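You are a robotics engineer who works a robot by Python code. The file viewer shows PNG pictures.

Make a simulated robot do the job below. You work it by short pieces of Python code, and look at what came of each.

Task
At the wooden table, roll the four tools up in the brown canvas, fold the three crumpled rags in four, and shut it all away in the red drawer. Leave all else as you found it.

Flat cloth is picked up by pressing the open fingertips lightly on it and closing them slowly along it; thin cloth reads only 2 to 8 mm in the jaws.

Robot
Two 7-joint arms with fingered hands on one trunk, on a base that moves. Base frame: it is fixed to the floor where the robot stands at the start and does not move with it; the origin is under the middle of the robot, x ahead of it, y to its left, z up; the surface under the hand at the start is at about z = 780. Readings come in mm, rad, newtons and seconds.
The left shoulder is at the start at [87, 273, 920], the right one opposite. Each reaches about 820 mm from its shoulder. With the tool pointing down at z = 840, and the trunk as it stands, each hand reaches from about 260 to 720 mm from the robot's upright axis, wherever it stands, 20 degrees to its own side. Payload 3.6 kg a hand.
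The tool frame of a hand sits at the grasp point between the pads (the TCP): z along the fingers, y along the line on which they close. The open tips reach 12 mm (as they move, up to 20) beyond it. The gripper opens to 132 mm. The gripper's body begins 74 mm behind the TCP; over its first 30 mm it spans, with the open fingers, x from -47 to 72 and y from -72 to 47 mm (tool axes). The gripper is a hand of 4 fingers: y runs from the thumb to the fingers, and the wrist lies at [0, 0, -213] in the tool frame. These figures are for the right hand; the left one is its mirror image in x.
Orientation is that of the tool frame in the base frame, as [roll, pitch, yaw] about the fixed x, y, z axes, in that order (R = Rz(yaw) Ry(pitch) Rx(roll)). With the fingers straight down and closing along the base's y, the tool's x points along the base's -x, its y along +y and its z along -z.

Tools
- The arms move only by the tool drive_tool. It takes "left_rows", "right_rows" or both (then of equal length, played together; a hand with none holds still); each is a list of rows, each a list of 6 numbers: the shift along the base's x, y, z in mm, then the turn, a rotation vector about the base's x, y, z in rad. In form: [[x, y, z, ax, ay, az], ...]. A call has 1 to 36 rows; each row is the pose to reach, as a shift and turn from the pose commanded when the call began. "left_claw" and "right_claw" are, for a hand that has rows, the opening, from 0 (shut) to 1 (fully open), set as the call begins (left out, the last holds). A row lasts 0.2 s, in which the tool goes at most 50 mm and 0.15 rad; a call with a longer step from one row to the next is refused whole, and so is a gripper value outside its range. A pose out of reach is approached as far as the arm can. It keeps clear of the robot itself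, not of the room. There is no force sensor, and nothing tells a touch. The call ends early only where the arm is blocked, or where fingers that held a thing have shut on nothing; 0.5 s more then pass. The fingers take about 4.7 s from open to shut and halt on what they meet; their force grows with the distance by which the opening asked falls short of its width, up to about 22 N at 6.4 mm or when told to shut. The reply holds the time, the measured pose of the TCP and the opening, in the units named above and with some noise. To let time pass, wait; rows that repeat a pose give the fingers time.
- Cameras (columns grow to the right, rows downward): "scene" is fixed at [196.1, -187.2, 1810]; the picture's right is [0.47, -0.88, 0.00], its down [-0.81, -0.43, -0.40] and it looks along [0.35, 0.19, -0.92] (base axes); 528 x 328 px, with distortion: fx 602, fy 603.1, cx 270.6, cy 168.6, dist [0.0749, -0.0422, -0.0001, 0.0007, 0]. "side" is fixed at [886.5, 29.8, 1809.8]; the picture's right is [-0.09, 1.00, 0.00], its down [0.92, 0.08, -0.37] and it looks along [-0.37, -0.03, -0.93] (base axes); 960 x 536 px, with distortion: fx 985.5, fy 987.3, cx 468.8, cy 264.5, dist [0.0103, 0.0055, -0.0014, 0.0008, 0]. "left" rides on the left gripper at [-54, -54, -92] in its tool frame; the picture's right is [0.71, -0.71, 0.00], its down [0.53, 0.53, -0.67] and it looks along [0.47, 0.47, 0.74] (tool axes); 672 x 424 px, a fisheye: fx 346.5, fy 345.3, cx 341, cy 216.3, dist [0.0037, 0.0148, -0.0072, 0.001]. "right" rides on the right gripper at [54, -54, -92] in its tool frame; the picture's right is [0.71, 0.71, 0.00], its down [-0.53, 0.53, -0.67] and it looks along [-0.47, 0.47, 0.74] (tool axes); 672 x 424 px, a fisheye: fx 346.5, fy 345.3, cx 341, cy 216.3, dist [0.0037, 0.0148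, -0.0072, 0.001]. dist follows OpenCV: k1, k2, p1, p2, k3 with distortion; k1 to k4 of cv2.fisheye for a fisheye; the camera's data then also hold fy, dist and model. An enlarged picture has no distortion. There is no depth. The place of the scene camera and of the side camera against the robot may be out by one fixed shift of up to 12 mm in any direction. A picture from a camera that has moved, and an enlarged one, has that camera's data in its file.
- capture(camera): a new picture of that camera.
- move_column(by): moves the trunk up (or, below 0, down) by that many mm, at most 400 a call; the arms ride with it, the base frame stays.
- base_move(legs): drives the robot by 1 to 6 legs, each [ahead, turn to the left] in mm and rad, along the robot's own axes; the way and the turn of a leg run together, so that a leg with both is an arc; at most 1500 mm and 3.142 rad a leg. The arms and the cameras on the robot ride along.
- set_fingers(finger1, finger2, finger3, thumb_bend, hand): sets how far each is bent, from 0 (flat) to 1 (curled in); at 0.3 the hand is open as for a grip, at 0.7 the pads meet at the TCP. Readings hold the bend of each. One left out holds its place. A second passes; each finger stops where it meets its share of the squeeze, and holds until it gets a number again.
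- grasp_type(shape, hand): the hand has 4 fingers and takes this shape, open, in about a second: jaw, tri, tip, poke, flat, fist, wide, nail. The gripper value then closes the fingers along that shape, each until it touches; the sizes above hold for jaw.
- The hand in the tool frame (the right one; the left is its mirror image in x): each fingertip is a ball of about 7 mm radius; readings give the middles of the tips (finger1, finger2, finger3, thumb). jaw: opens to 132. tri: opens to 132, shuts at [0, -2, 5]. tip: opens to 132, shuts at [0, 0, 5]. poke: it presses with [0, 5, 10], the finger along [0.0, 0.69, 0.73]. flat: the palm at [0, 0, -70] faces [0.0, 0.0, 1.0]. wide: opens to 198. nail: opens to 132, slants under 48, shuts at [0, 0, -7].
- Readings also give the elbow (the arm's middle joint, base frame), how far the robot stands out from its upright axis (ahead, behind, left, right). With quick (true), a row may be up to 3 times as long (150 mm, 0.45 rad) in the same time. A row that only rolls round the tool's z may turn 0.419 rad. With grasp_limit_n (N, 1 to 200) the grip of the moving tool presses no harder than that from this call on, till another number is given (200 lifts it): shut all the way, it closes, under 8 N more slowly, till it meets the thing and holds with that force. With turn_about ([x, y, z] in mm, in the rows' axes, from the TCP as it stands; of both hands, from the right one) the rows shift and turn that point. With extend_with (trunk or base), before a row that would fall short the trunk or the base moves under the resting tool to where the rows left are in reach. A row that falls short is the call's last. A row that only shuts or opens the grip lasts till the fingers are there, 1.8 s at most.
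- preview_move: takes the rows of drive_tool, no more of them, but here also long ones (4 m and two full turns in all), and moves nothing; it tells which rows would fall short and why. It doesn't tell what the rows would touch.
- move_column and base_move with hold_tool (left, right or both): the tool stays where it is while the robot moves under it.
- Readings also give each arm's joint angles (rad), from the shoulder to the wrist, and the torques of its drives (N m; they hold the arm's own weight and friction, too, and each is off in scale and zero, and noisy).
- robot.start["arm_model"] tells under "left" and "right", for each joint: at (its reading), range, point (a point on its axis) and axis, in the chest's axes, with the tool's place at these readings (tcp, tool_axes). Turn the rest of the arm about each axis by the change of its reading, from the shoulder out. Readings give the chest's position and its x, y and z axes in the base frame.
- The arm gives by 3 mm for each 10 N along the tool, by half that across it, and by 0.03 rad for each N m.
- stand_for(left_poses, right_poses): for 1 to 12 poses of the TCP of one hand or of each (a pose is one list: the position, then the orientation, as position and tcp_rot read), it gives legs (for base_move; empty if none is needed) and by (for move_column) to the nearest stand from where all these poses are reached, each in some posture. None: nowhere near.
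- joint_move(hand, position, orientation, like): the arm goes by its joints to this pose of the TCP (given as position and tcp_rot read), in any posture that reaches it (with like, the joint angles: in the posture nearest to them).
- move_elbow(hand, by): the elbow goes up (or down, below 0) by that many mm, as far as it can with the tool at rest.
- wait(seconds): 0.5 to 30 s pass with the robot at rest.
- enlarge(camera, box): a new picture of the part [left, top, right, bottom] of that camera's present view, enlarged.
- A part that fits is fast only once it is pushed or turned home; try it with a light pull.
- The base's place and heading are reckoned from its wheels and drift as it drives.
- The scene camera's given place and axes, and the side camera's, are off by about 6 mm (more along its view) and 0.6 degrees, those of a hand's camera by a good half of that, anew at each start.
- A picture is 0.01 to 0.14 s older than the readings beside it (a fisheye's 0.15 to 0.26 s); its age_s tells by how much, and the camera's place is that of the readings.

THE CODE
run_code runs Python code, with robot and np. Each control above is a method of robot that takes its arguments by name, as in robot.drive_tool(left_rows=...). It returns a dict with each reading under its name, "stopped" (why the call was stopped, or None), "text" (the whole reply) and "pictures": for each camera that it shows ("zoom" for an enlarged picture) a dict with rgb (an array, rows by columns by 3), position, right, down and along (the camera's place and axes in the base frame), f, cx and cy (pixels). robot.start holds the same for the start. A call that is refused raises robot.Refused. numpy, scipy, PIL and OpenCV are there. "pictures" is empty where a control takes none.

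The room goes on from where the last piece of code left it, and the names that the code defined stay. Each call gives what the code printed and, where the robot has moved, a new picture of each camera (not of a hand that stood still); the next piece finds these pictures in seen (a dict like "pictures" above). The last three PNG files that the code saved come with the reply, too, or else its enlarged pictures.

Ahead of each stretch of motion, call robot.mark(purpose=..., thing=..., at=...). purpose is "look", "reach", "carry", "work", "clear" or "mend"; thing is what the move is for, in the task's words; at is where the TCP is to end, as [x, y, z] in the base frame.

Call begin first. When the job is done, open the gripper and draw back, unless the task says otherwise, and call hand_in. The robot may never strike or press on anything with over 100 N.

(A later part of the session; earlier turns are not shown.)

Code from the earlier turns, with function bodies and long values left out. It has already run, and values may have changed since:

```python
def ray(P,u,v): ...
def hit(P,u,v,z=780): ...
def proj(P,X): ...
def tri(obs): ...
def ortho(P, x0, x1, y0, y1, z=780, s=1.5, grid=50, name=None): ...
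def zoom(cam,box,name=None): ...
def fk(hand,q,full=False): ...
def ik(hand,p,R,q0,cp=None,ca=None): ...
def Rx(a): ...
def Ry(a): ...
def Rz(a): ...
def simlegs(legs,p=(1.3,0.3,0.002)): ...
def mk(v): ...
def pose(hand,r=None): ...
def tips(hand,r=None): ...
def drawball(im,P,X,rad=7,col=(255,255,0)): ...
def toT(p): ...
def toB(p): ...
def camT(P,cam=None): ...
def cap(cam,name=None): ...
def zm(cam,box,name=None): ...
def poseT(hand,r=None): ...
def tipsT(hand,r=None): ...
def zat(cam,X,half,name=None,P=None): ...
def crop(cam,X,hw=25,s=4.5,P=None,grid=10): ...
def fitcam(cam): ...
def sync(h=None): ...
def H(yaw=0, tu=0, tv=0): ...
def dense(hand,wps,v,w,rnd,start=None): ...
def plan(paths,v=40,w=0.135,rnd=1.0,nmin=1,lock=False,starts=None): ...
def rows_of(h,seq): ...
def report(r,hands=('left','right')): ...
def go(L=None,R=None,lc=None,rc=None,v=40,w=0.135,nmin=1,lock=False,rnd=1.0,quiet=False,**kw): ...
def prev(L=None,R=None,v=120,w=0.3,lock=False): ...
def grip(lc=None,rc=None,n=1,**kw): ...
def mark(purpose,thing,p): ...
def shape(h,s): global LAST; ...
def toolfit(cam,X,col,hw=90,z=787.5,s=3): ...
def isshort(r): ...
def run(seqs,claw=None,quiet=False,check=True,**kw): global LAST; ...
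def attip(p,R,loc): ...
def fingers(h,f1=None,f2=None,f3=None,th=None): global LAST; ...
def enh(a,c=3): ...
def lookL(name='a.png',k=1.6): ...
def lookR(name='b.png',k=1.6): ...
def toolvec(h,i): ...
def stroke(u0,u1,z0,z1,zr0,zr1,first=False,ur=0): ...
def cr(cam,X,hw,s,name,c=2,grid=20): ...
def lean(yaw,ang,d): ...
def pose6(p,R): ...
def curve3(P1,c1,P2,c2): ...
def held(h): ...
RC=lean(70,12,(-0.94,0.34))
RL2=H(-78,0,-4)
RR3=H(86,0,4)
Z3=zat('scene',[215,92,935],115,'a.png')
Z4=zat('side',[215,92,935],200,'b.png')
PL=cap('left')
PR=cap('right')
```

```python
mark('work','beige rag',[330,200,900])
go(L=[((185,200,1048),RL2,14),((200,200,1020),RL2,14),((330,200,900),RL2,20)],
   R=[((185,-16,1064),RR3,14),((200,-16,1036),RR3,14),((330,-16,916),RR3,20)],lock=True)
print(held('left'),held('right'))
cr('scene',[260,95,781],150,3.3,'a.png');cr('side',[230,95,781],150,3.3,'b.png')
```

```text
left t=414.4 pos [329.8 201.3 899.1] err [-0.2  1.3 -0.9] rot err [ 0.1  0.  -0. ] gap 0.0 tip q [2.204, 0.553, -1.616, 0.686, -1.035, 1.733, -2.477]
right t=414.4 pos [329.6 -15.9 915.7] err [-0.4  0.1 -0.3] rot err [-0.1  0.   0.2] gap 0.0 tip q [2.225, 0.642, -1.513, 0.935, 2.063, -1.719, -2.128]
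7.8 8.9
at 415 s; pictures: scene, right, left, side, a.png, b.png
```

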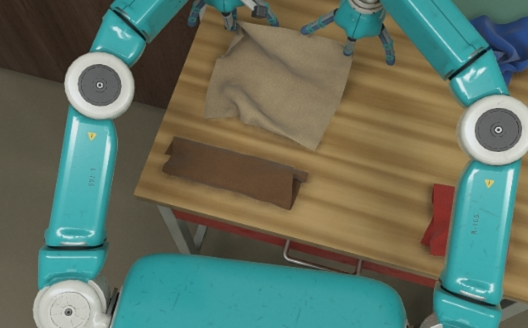

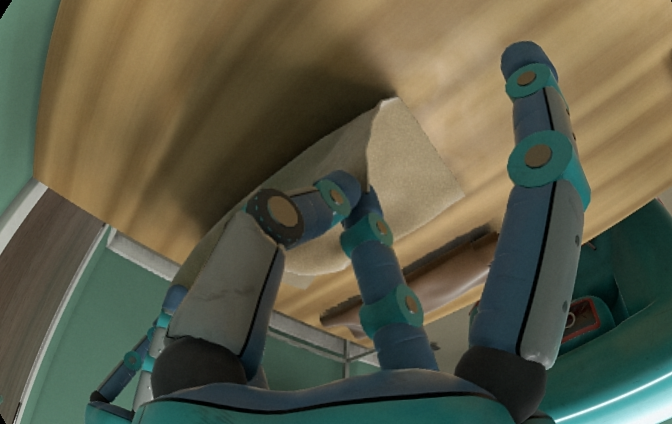

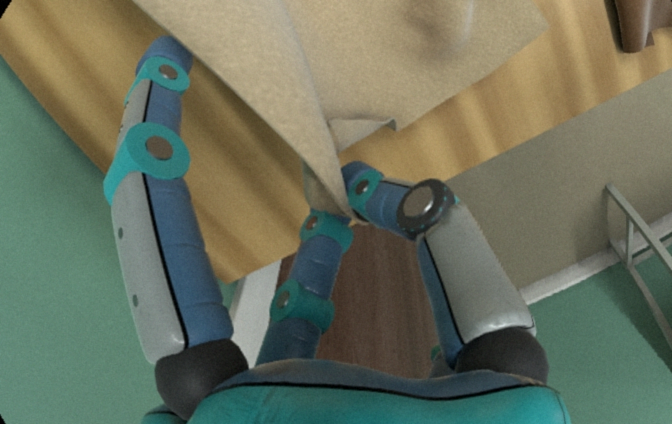

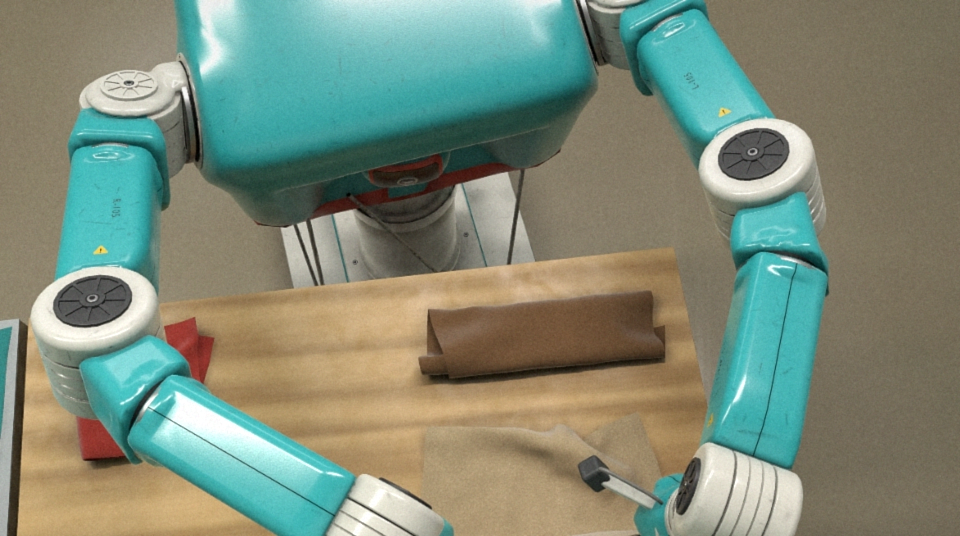

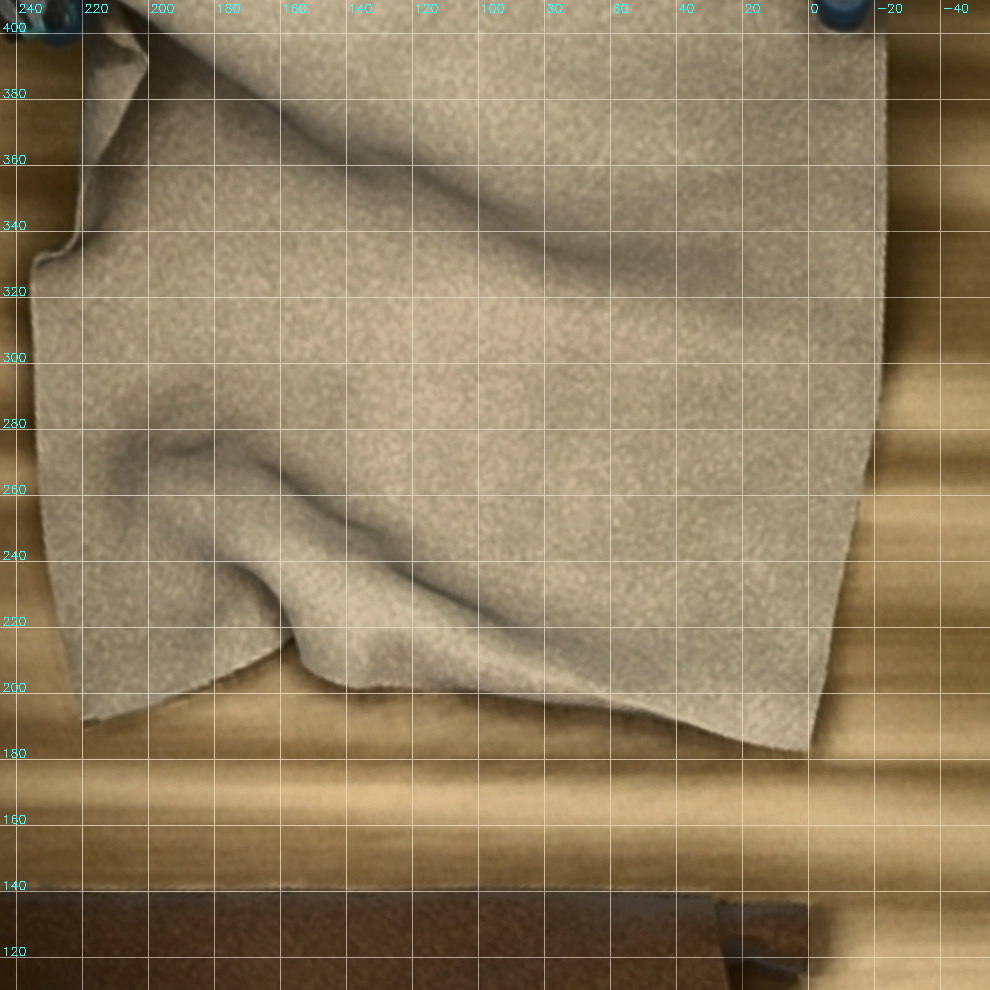

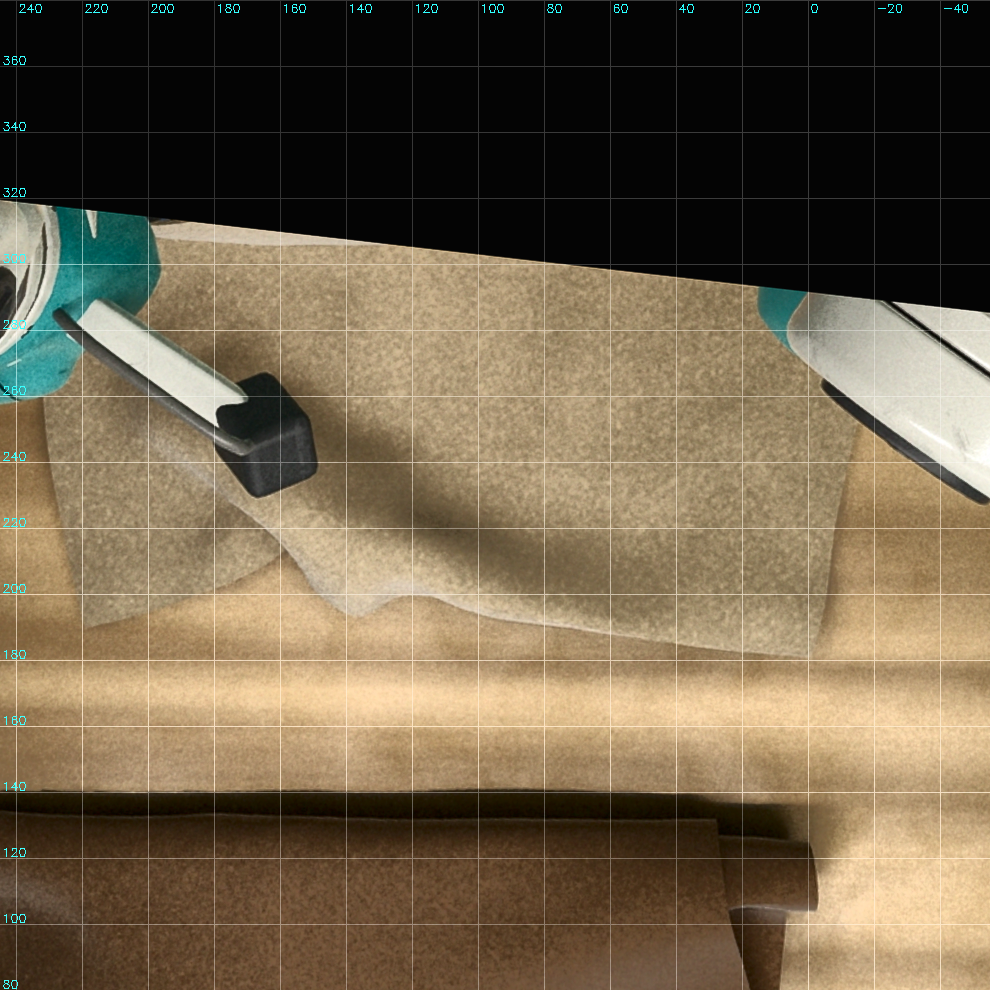

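```python
mark('work','beige rag',[372,200,900])
go(L=[((372,202,900),H(-78,12,-4),12)],R=[((372,-14,916),H(86,12,4),12)],lock=True)
print(held('left'),held('right'))
cr('scene',[280,105,781],150,3.3,'a.png');cr('side',[250,105,781],150,3.3,'b.png')
```

```text
left t=415.8 pos [372.2 203.4 899.2] err [ 0.2  1.4 -0.8] rot err [-0.1  0.1 -0.2] gap 0.0 tip q [2.197, 0.574, -1.62, 0.726, -1.121, 1.529, -2.48]
right t=415.8 pos [371.8 -13.9 915.4] err [-0.2  0.1 -0.6] rot err [-0.1  0.   0.2] gap 0.0 tip q [2.244, 0.648, -1.574, 0.963, 1.943, -1.557, -2.142]
8.7 8.4
at 416 s; pictures: scene, right, left, side, a.png, b.png
```

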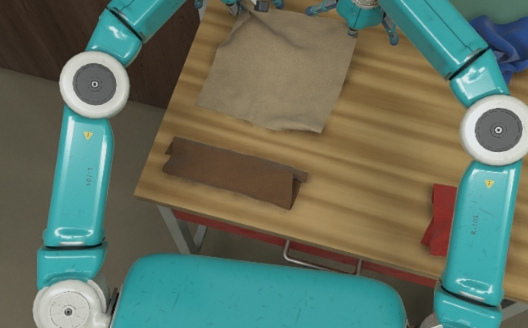

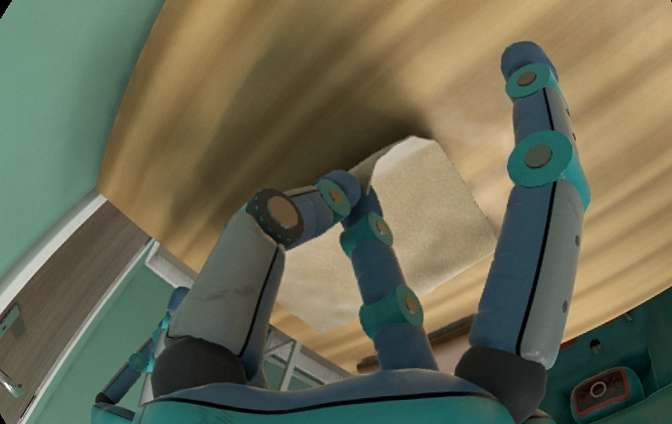

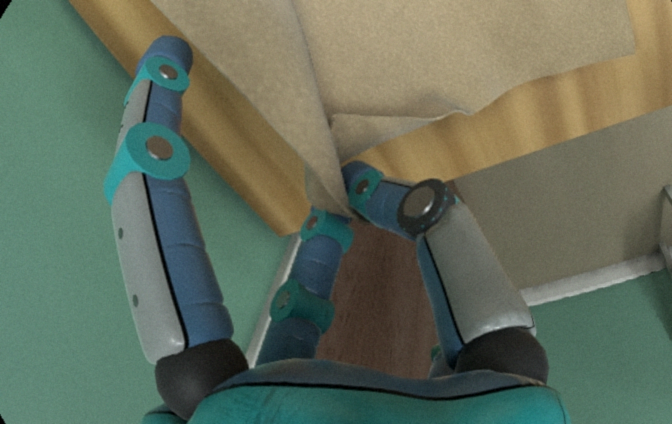

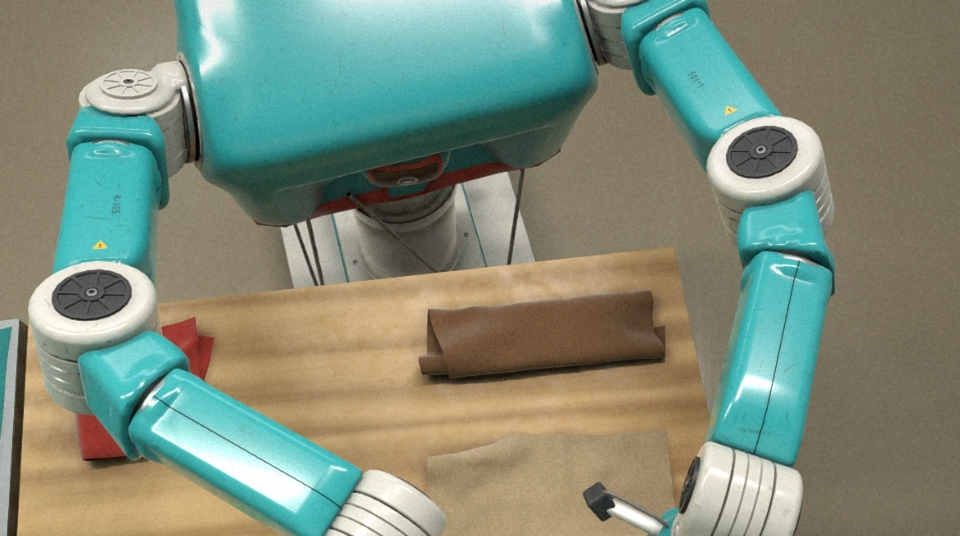

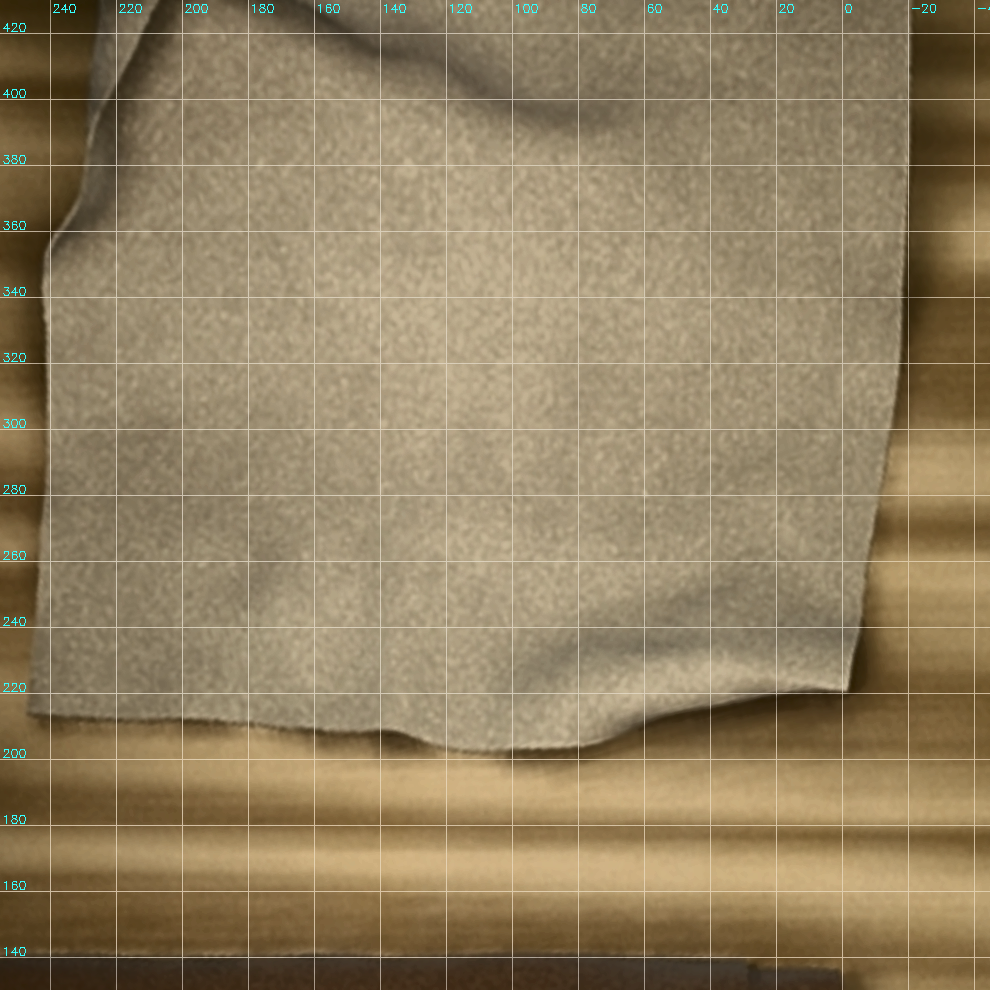

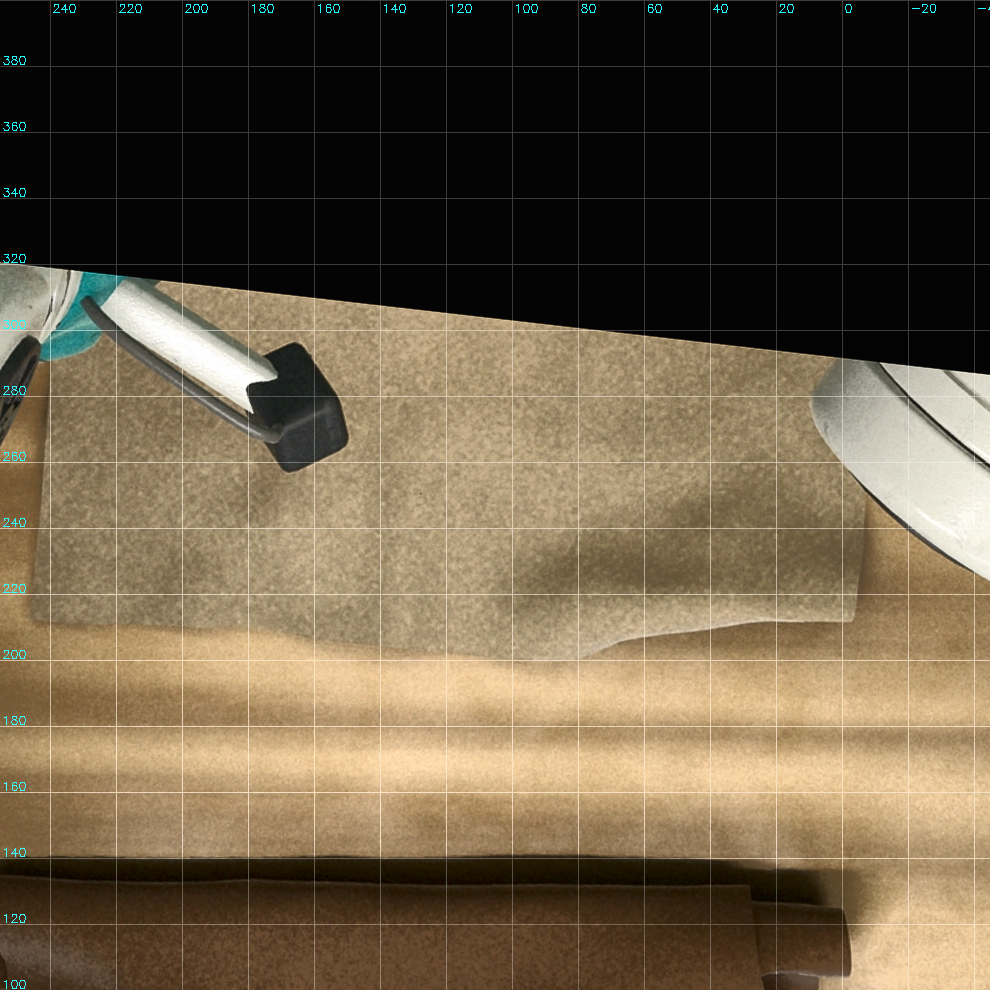

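```python
mark('work','beige rag',[220,224,812])
RL3=H(-12,-2,-3);RR4=H(86,-4,2)
go(L=[((300,210,880),H(-50,5,-4),18),((235,222,830),H(-20,0,-3),16),((220,224,812),RL3,8)],
   R=[((296,-6,888),H(86,4,3),18),((226,6,830),RR4,16),((210,8,810),RR4,8)],lock=True)
print(held('left'),held('right'),tipsT('left'))
cr('scene',[270,115,785],150,3.3,'a.png');cr('side',[230,115,785],150,3.3,'b.png');lookL('c.png')
```

```text
left t=419.6 pos [219.6 224.9 811.3] err [-0.4  0.9 -0.7] rot err [-0.1 -0.  -0.3] gap 0.0 tip q [2.278, 0.949, -1.855, 1.602, -0.951, 1.333, -1.005]
right t=419.6 pos [209.5   8.2 810.3] err [-0.5  0.2  0.3] rot err [ 0.1  0.3 -0.2] gap 0.0 tip q [2.155, 0.754, -1.555, 1.604, 2.086, -1.431, -1.676]
8.7 7.4 [[293.07 208.26 805.4 ]
 [220.23 227.2  801.84]
 [146.41 241.02 808.41]
 [218.18 219.68 805.82]]
at 422 s; pictures: scene, right, left, side, a.png, b.png, c.png
```

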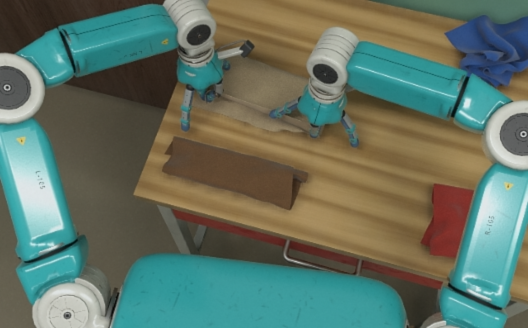

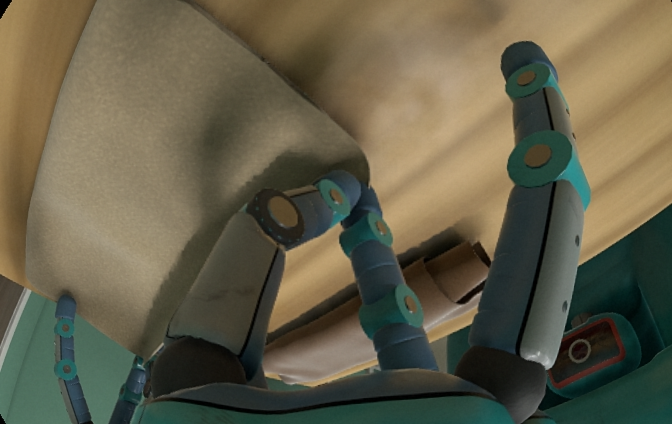

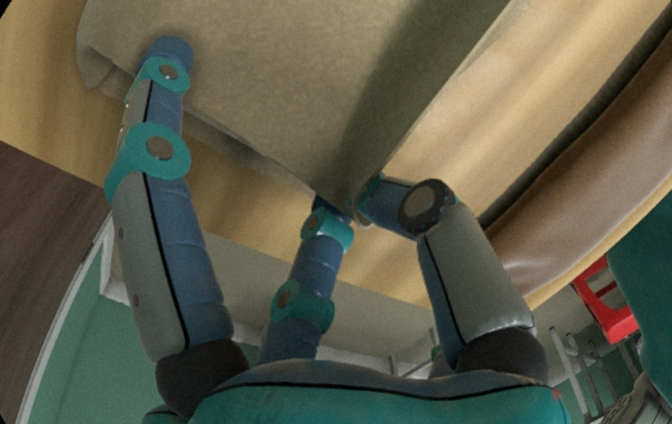

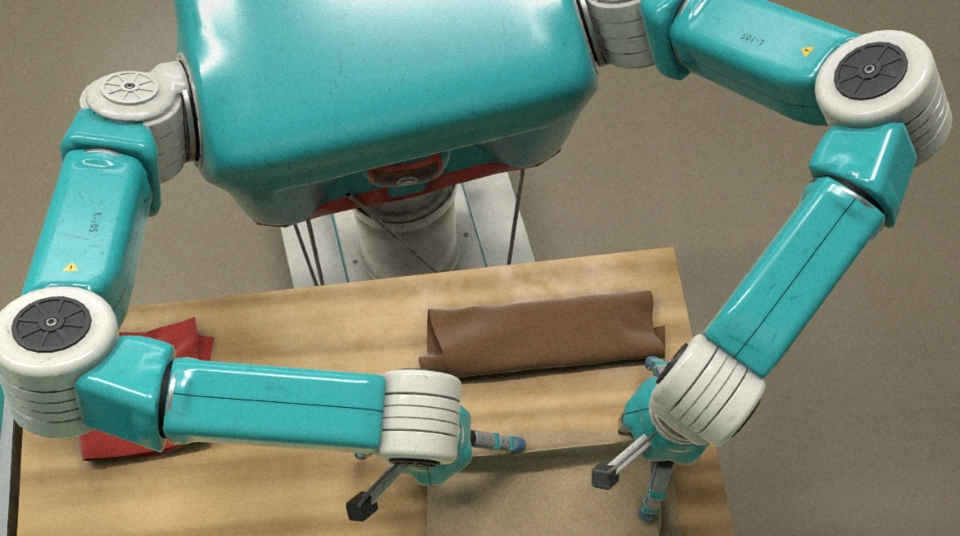

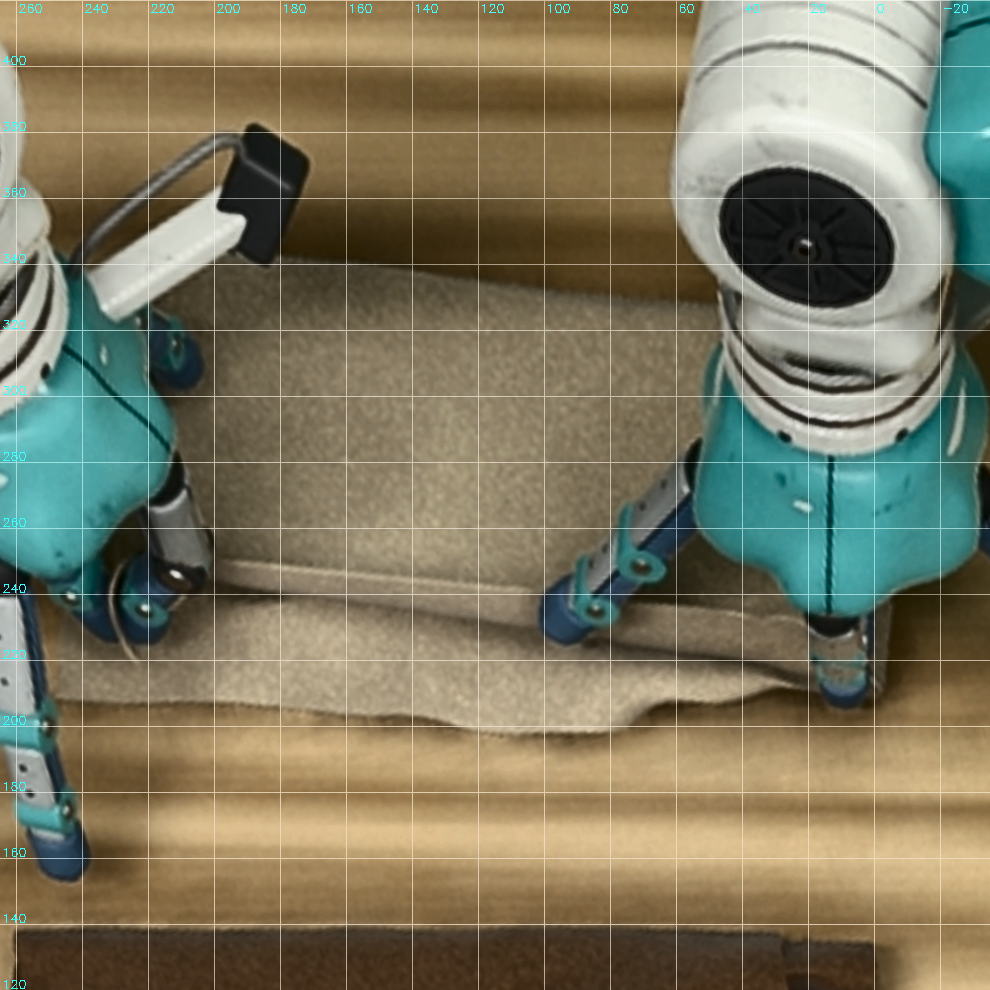

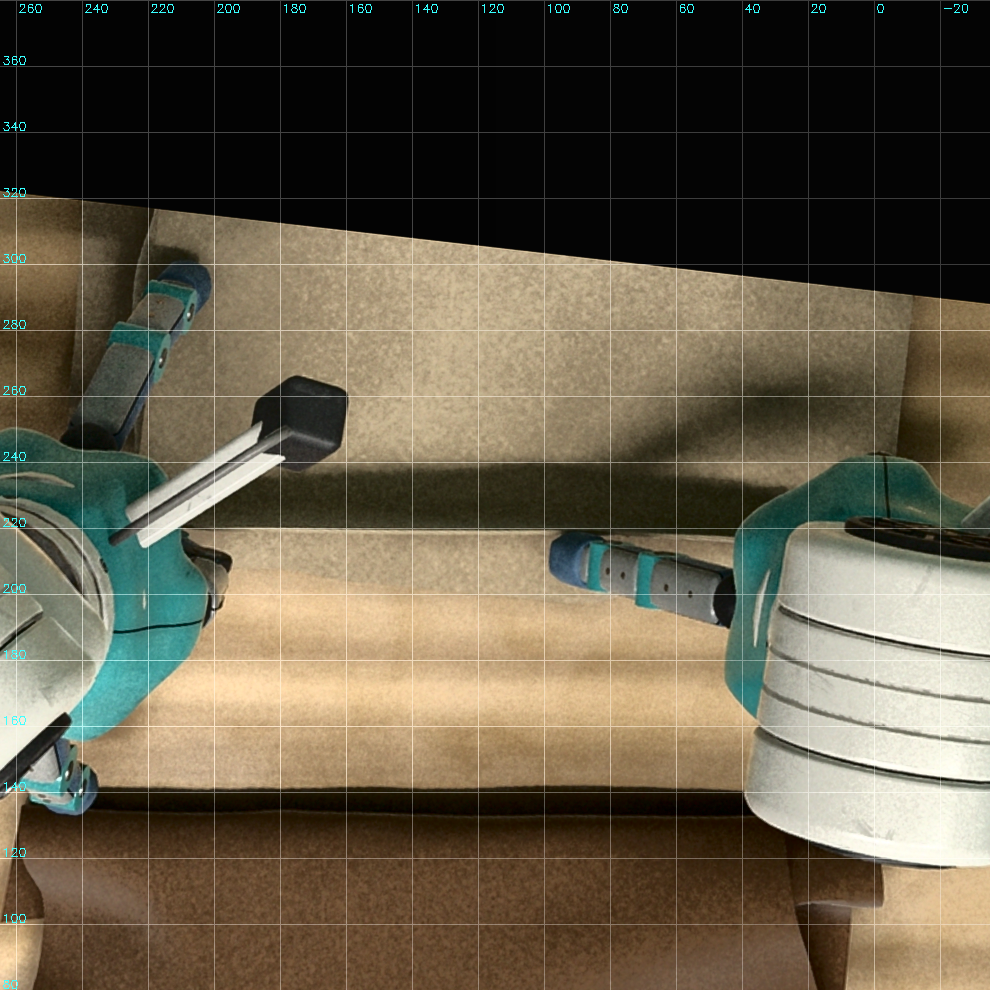

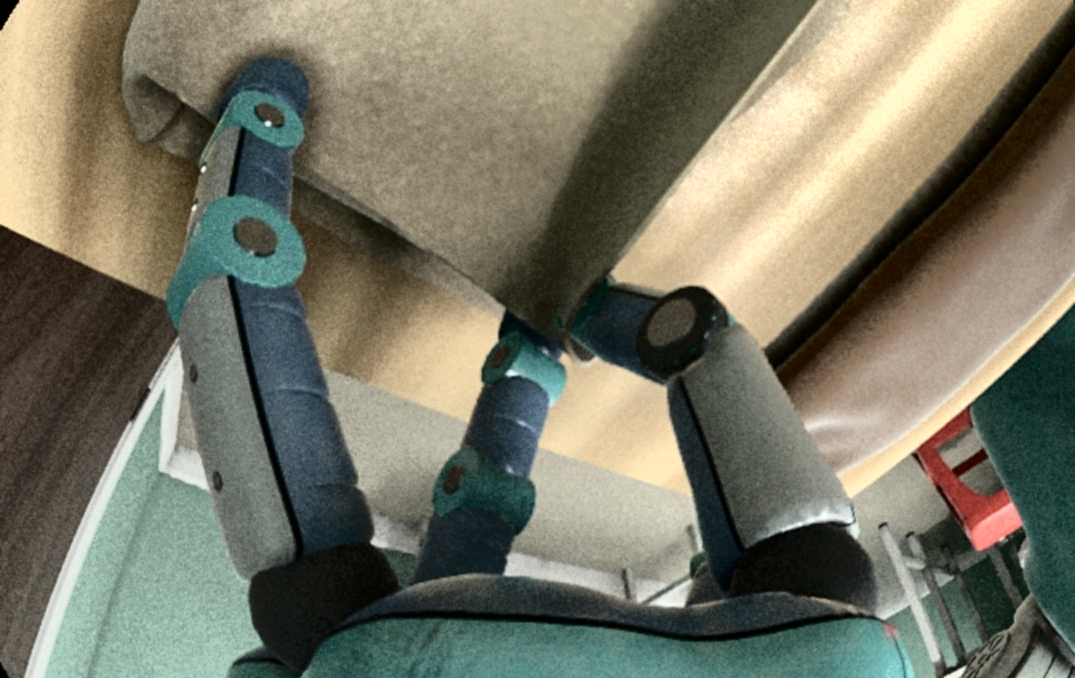

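```python
mark('work','beige rag',[214,225,807])
go(L=[((214,225,807),RL3,5)],R=[((205,8,800),RR4,5)],lock=True,quiet=True)
mark('clear','beige rag',[185,250,850])
go(L=[((200,242,809),RL3,5)],R=[((190,6,802),RR4,3.4)],lc=26,rc=26,nmin=5,quiet=True)
go(L=[((188,250,816),RL3,10),((185,256,850),RL3,16)],R=[((186,4,815),RR4,10),((186,2,850),RR4,16)],lock=True)
cr('scene',[270,115,785],150,3.3,'a.png');cr('side',[230,115,785],150,3.3,'b.png');lookL('c.png')
```

```text
left t=426.8 pos [185.  257.1 849.2] err [-0.   1.1 -0.8] rot err [ 0.2 -0.  -0.3] gap 26.8 tip q [2.344, 1.105, -1.833, 1.721, -0.942, 1.415, -1.002]
right t=426.8 pos [185.7   2.4 850.4] err [-0.3  0.4  0.4] rot err [ 0.2  0.4 -0.2] gap 26.8 tip q [2.218, 0.798, -1.508, 1.656, 2.145, -1.487, -1.627]
at 427 s; pictures: scene, right, left, side, a.png, b.png, c.png
```

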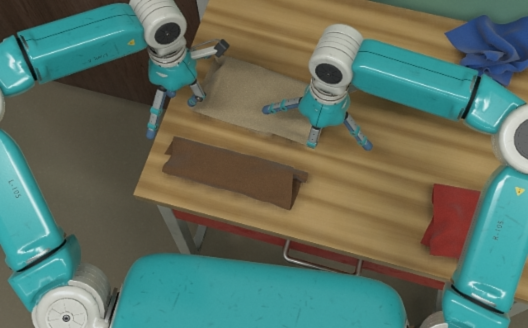

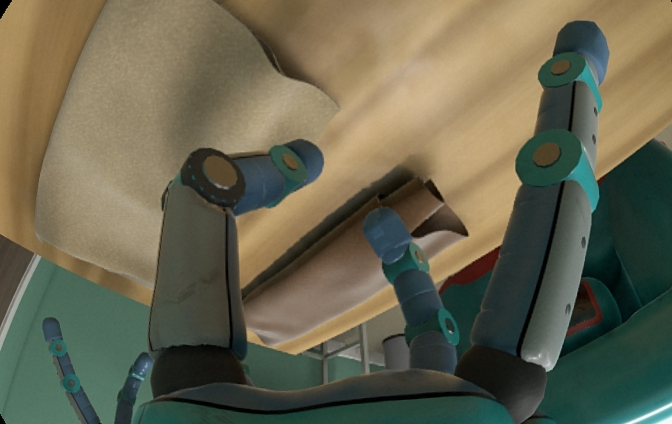

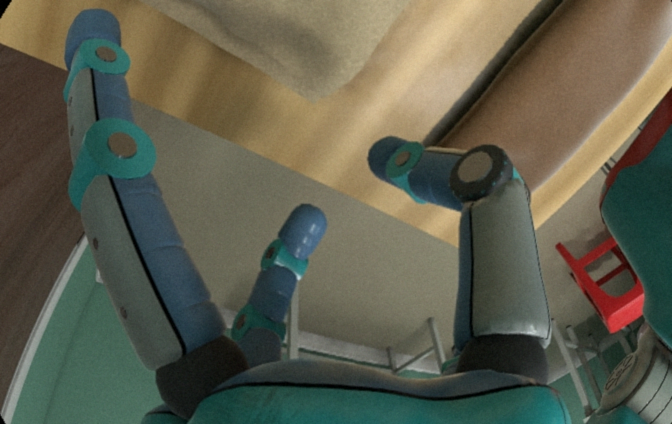

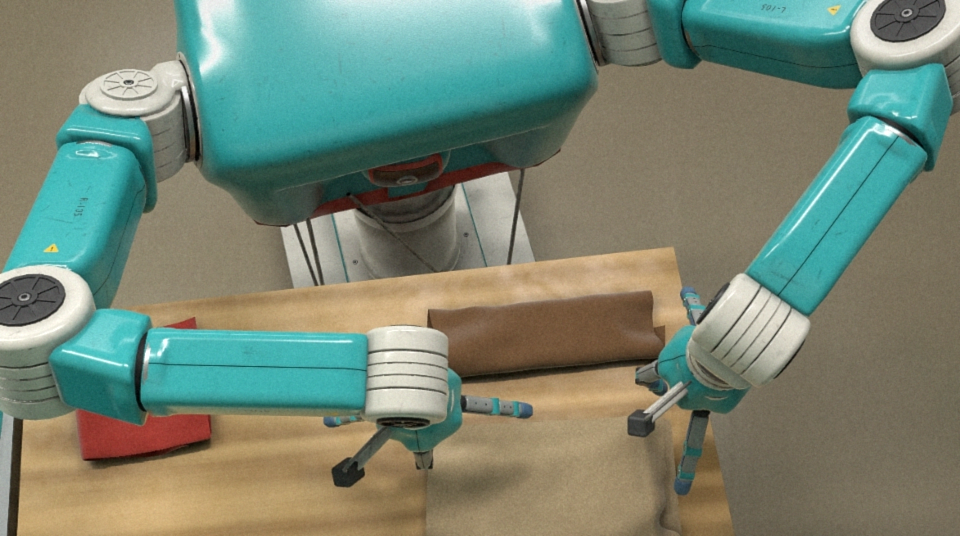

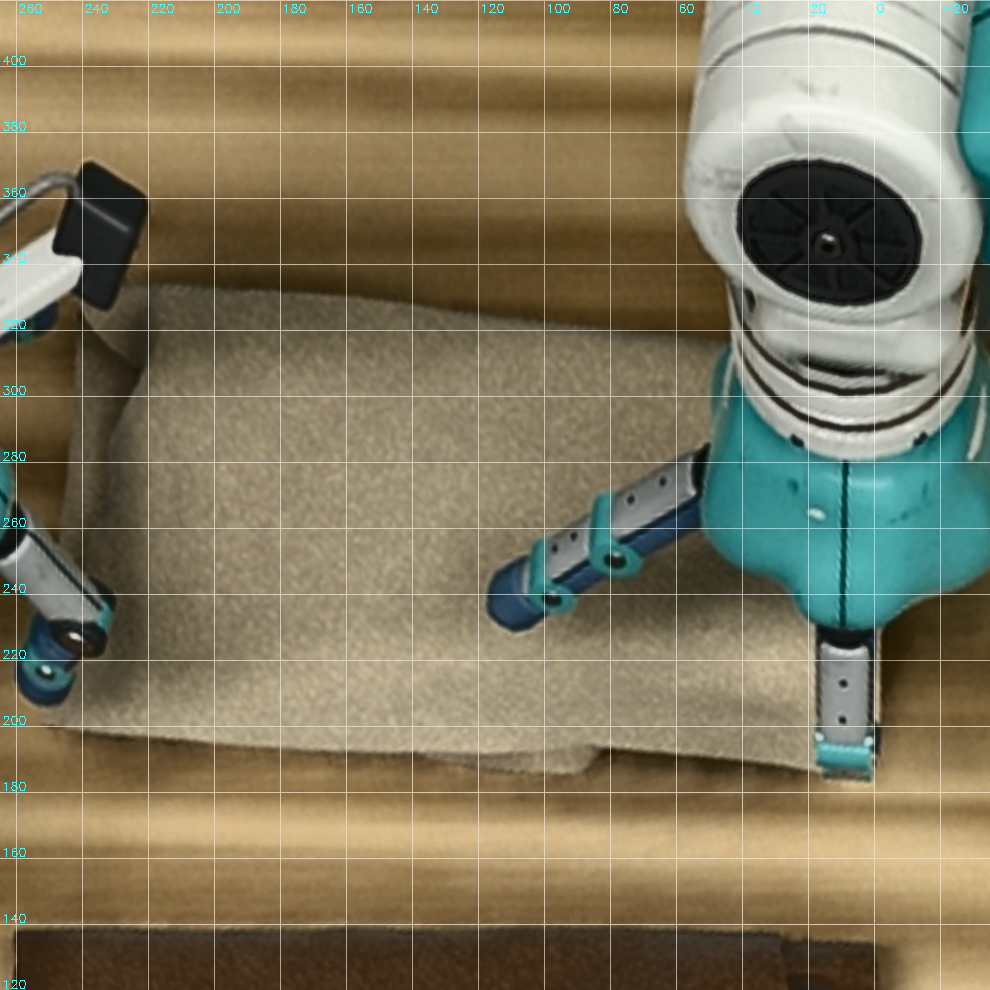

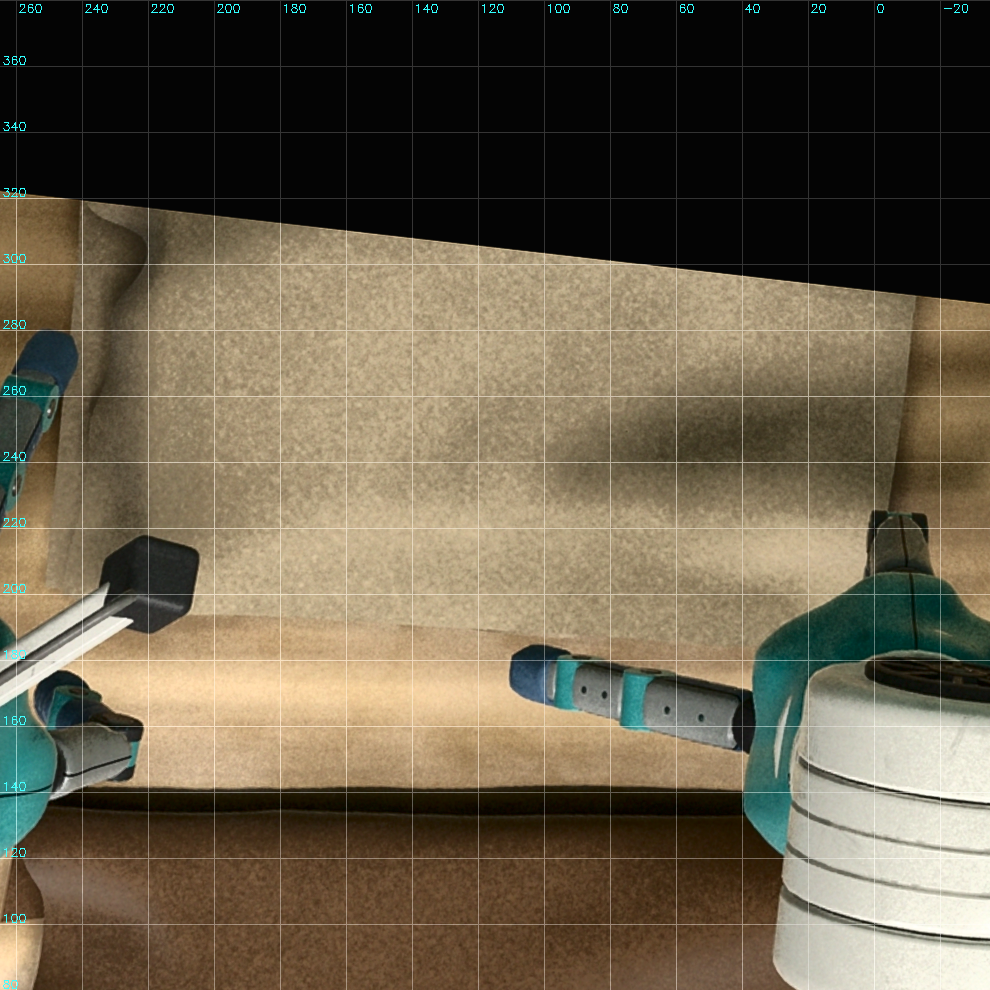

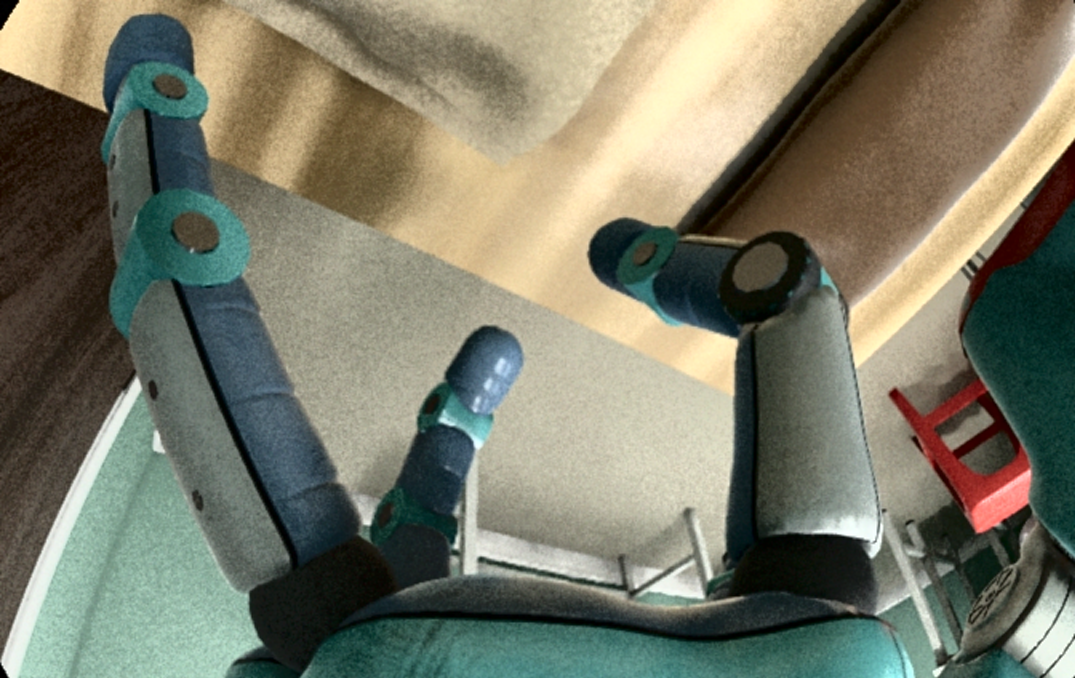

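```python
mark('reach','beige rag',[255,118,808])
RM=H(-5,0,0)
go(L=[((220,325,900),H(20,0,-8))],
   R=[((215,50,852),H(45,-2,2)),((254,116,826),RM,20),attip([255,118,804],RM,[0,0,5])+(10,)],rc=50)
print(tipsT('right'))
cr('scene',[255,118,783],150,3.3,'a.png');cr('side',[255,118,783],150,3.3,'b.png');cr('right',[255,118,783],150,3.3,'c.png')
```

```text
left t=430.1 pos [220.2 325.9 899.1] err [ 0.2  0.9 -0.9] rot err [ 0.2 -0.1 -0.1] gap 26.8 tip q [2.388, 1.175, -1.908, 1.463, -0.853, 1.51, -0.737]
right t=430.1 pos [254.5 118.8 808.7] err [-0.5  0.8 -0.3] rot err [ 0.1  0.2 -0.1] gap 49.8 tip q [2.299, 0.3, -1.815, 0.983, 2.288, -1.421, -0.321]
[[163.26 127.03 814.77]
 [256.65 151.   804.05]
 [350.16 110.67 818.71]
 [251.85  88.58 803.65]]
at 430 s; pictures: scene, right, left, side, a.png, b.png, c.png
```

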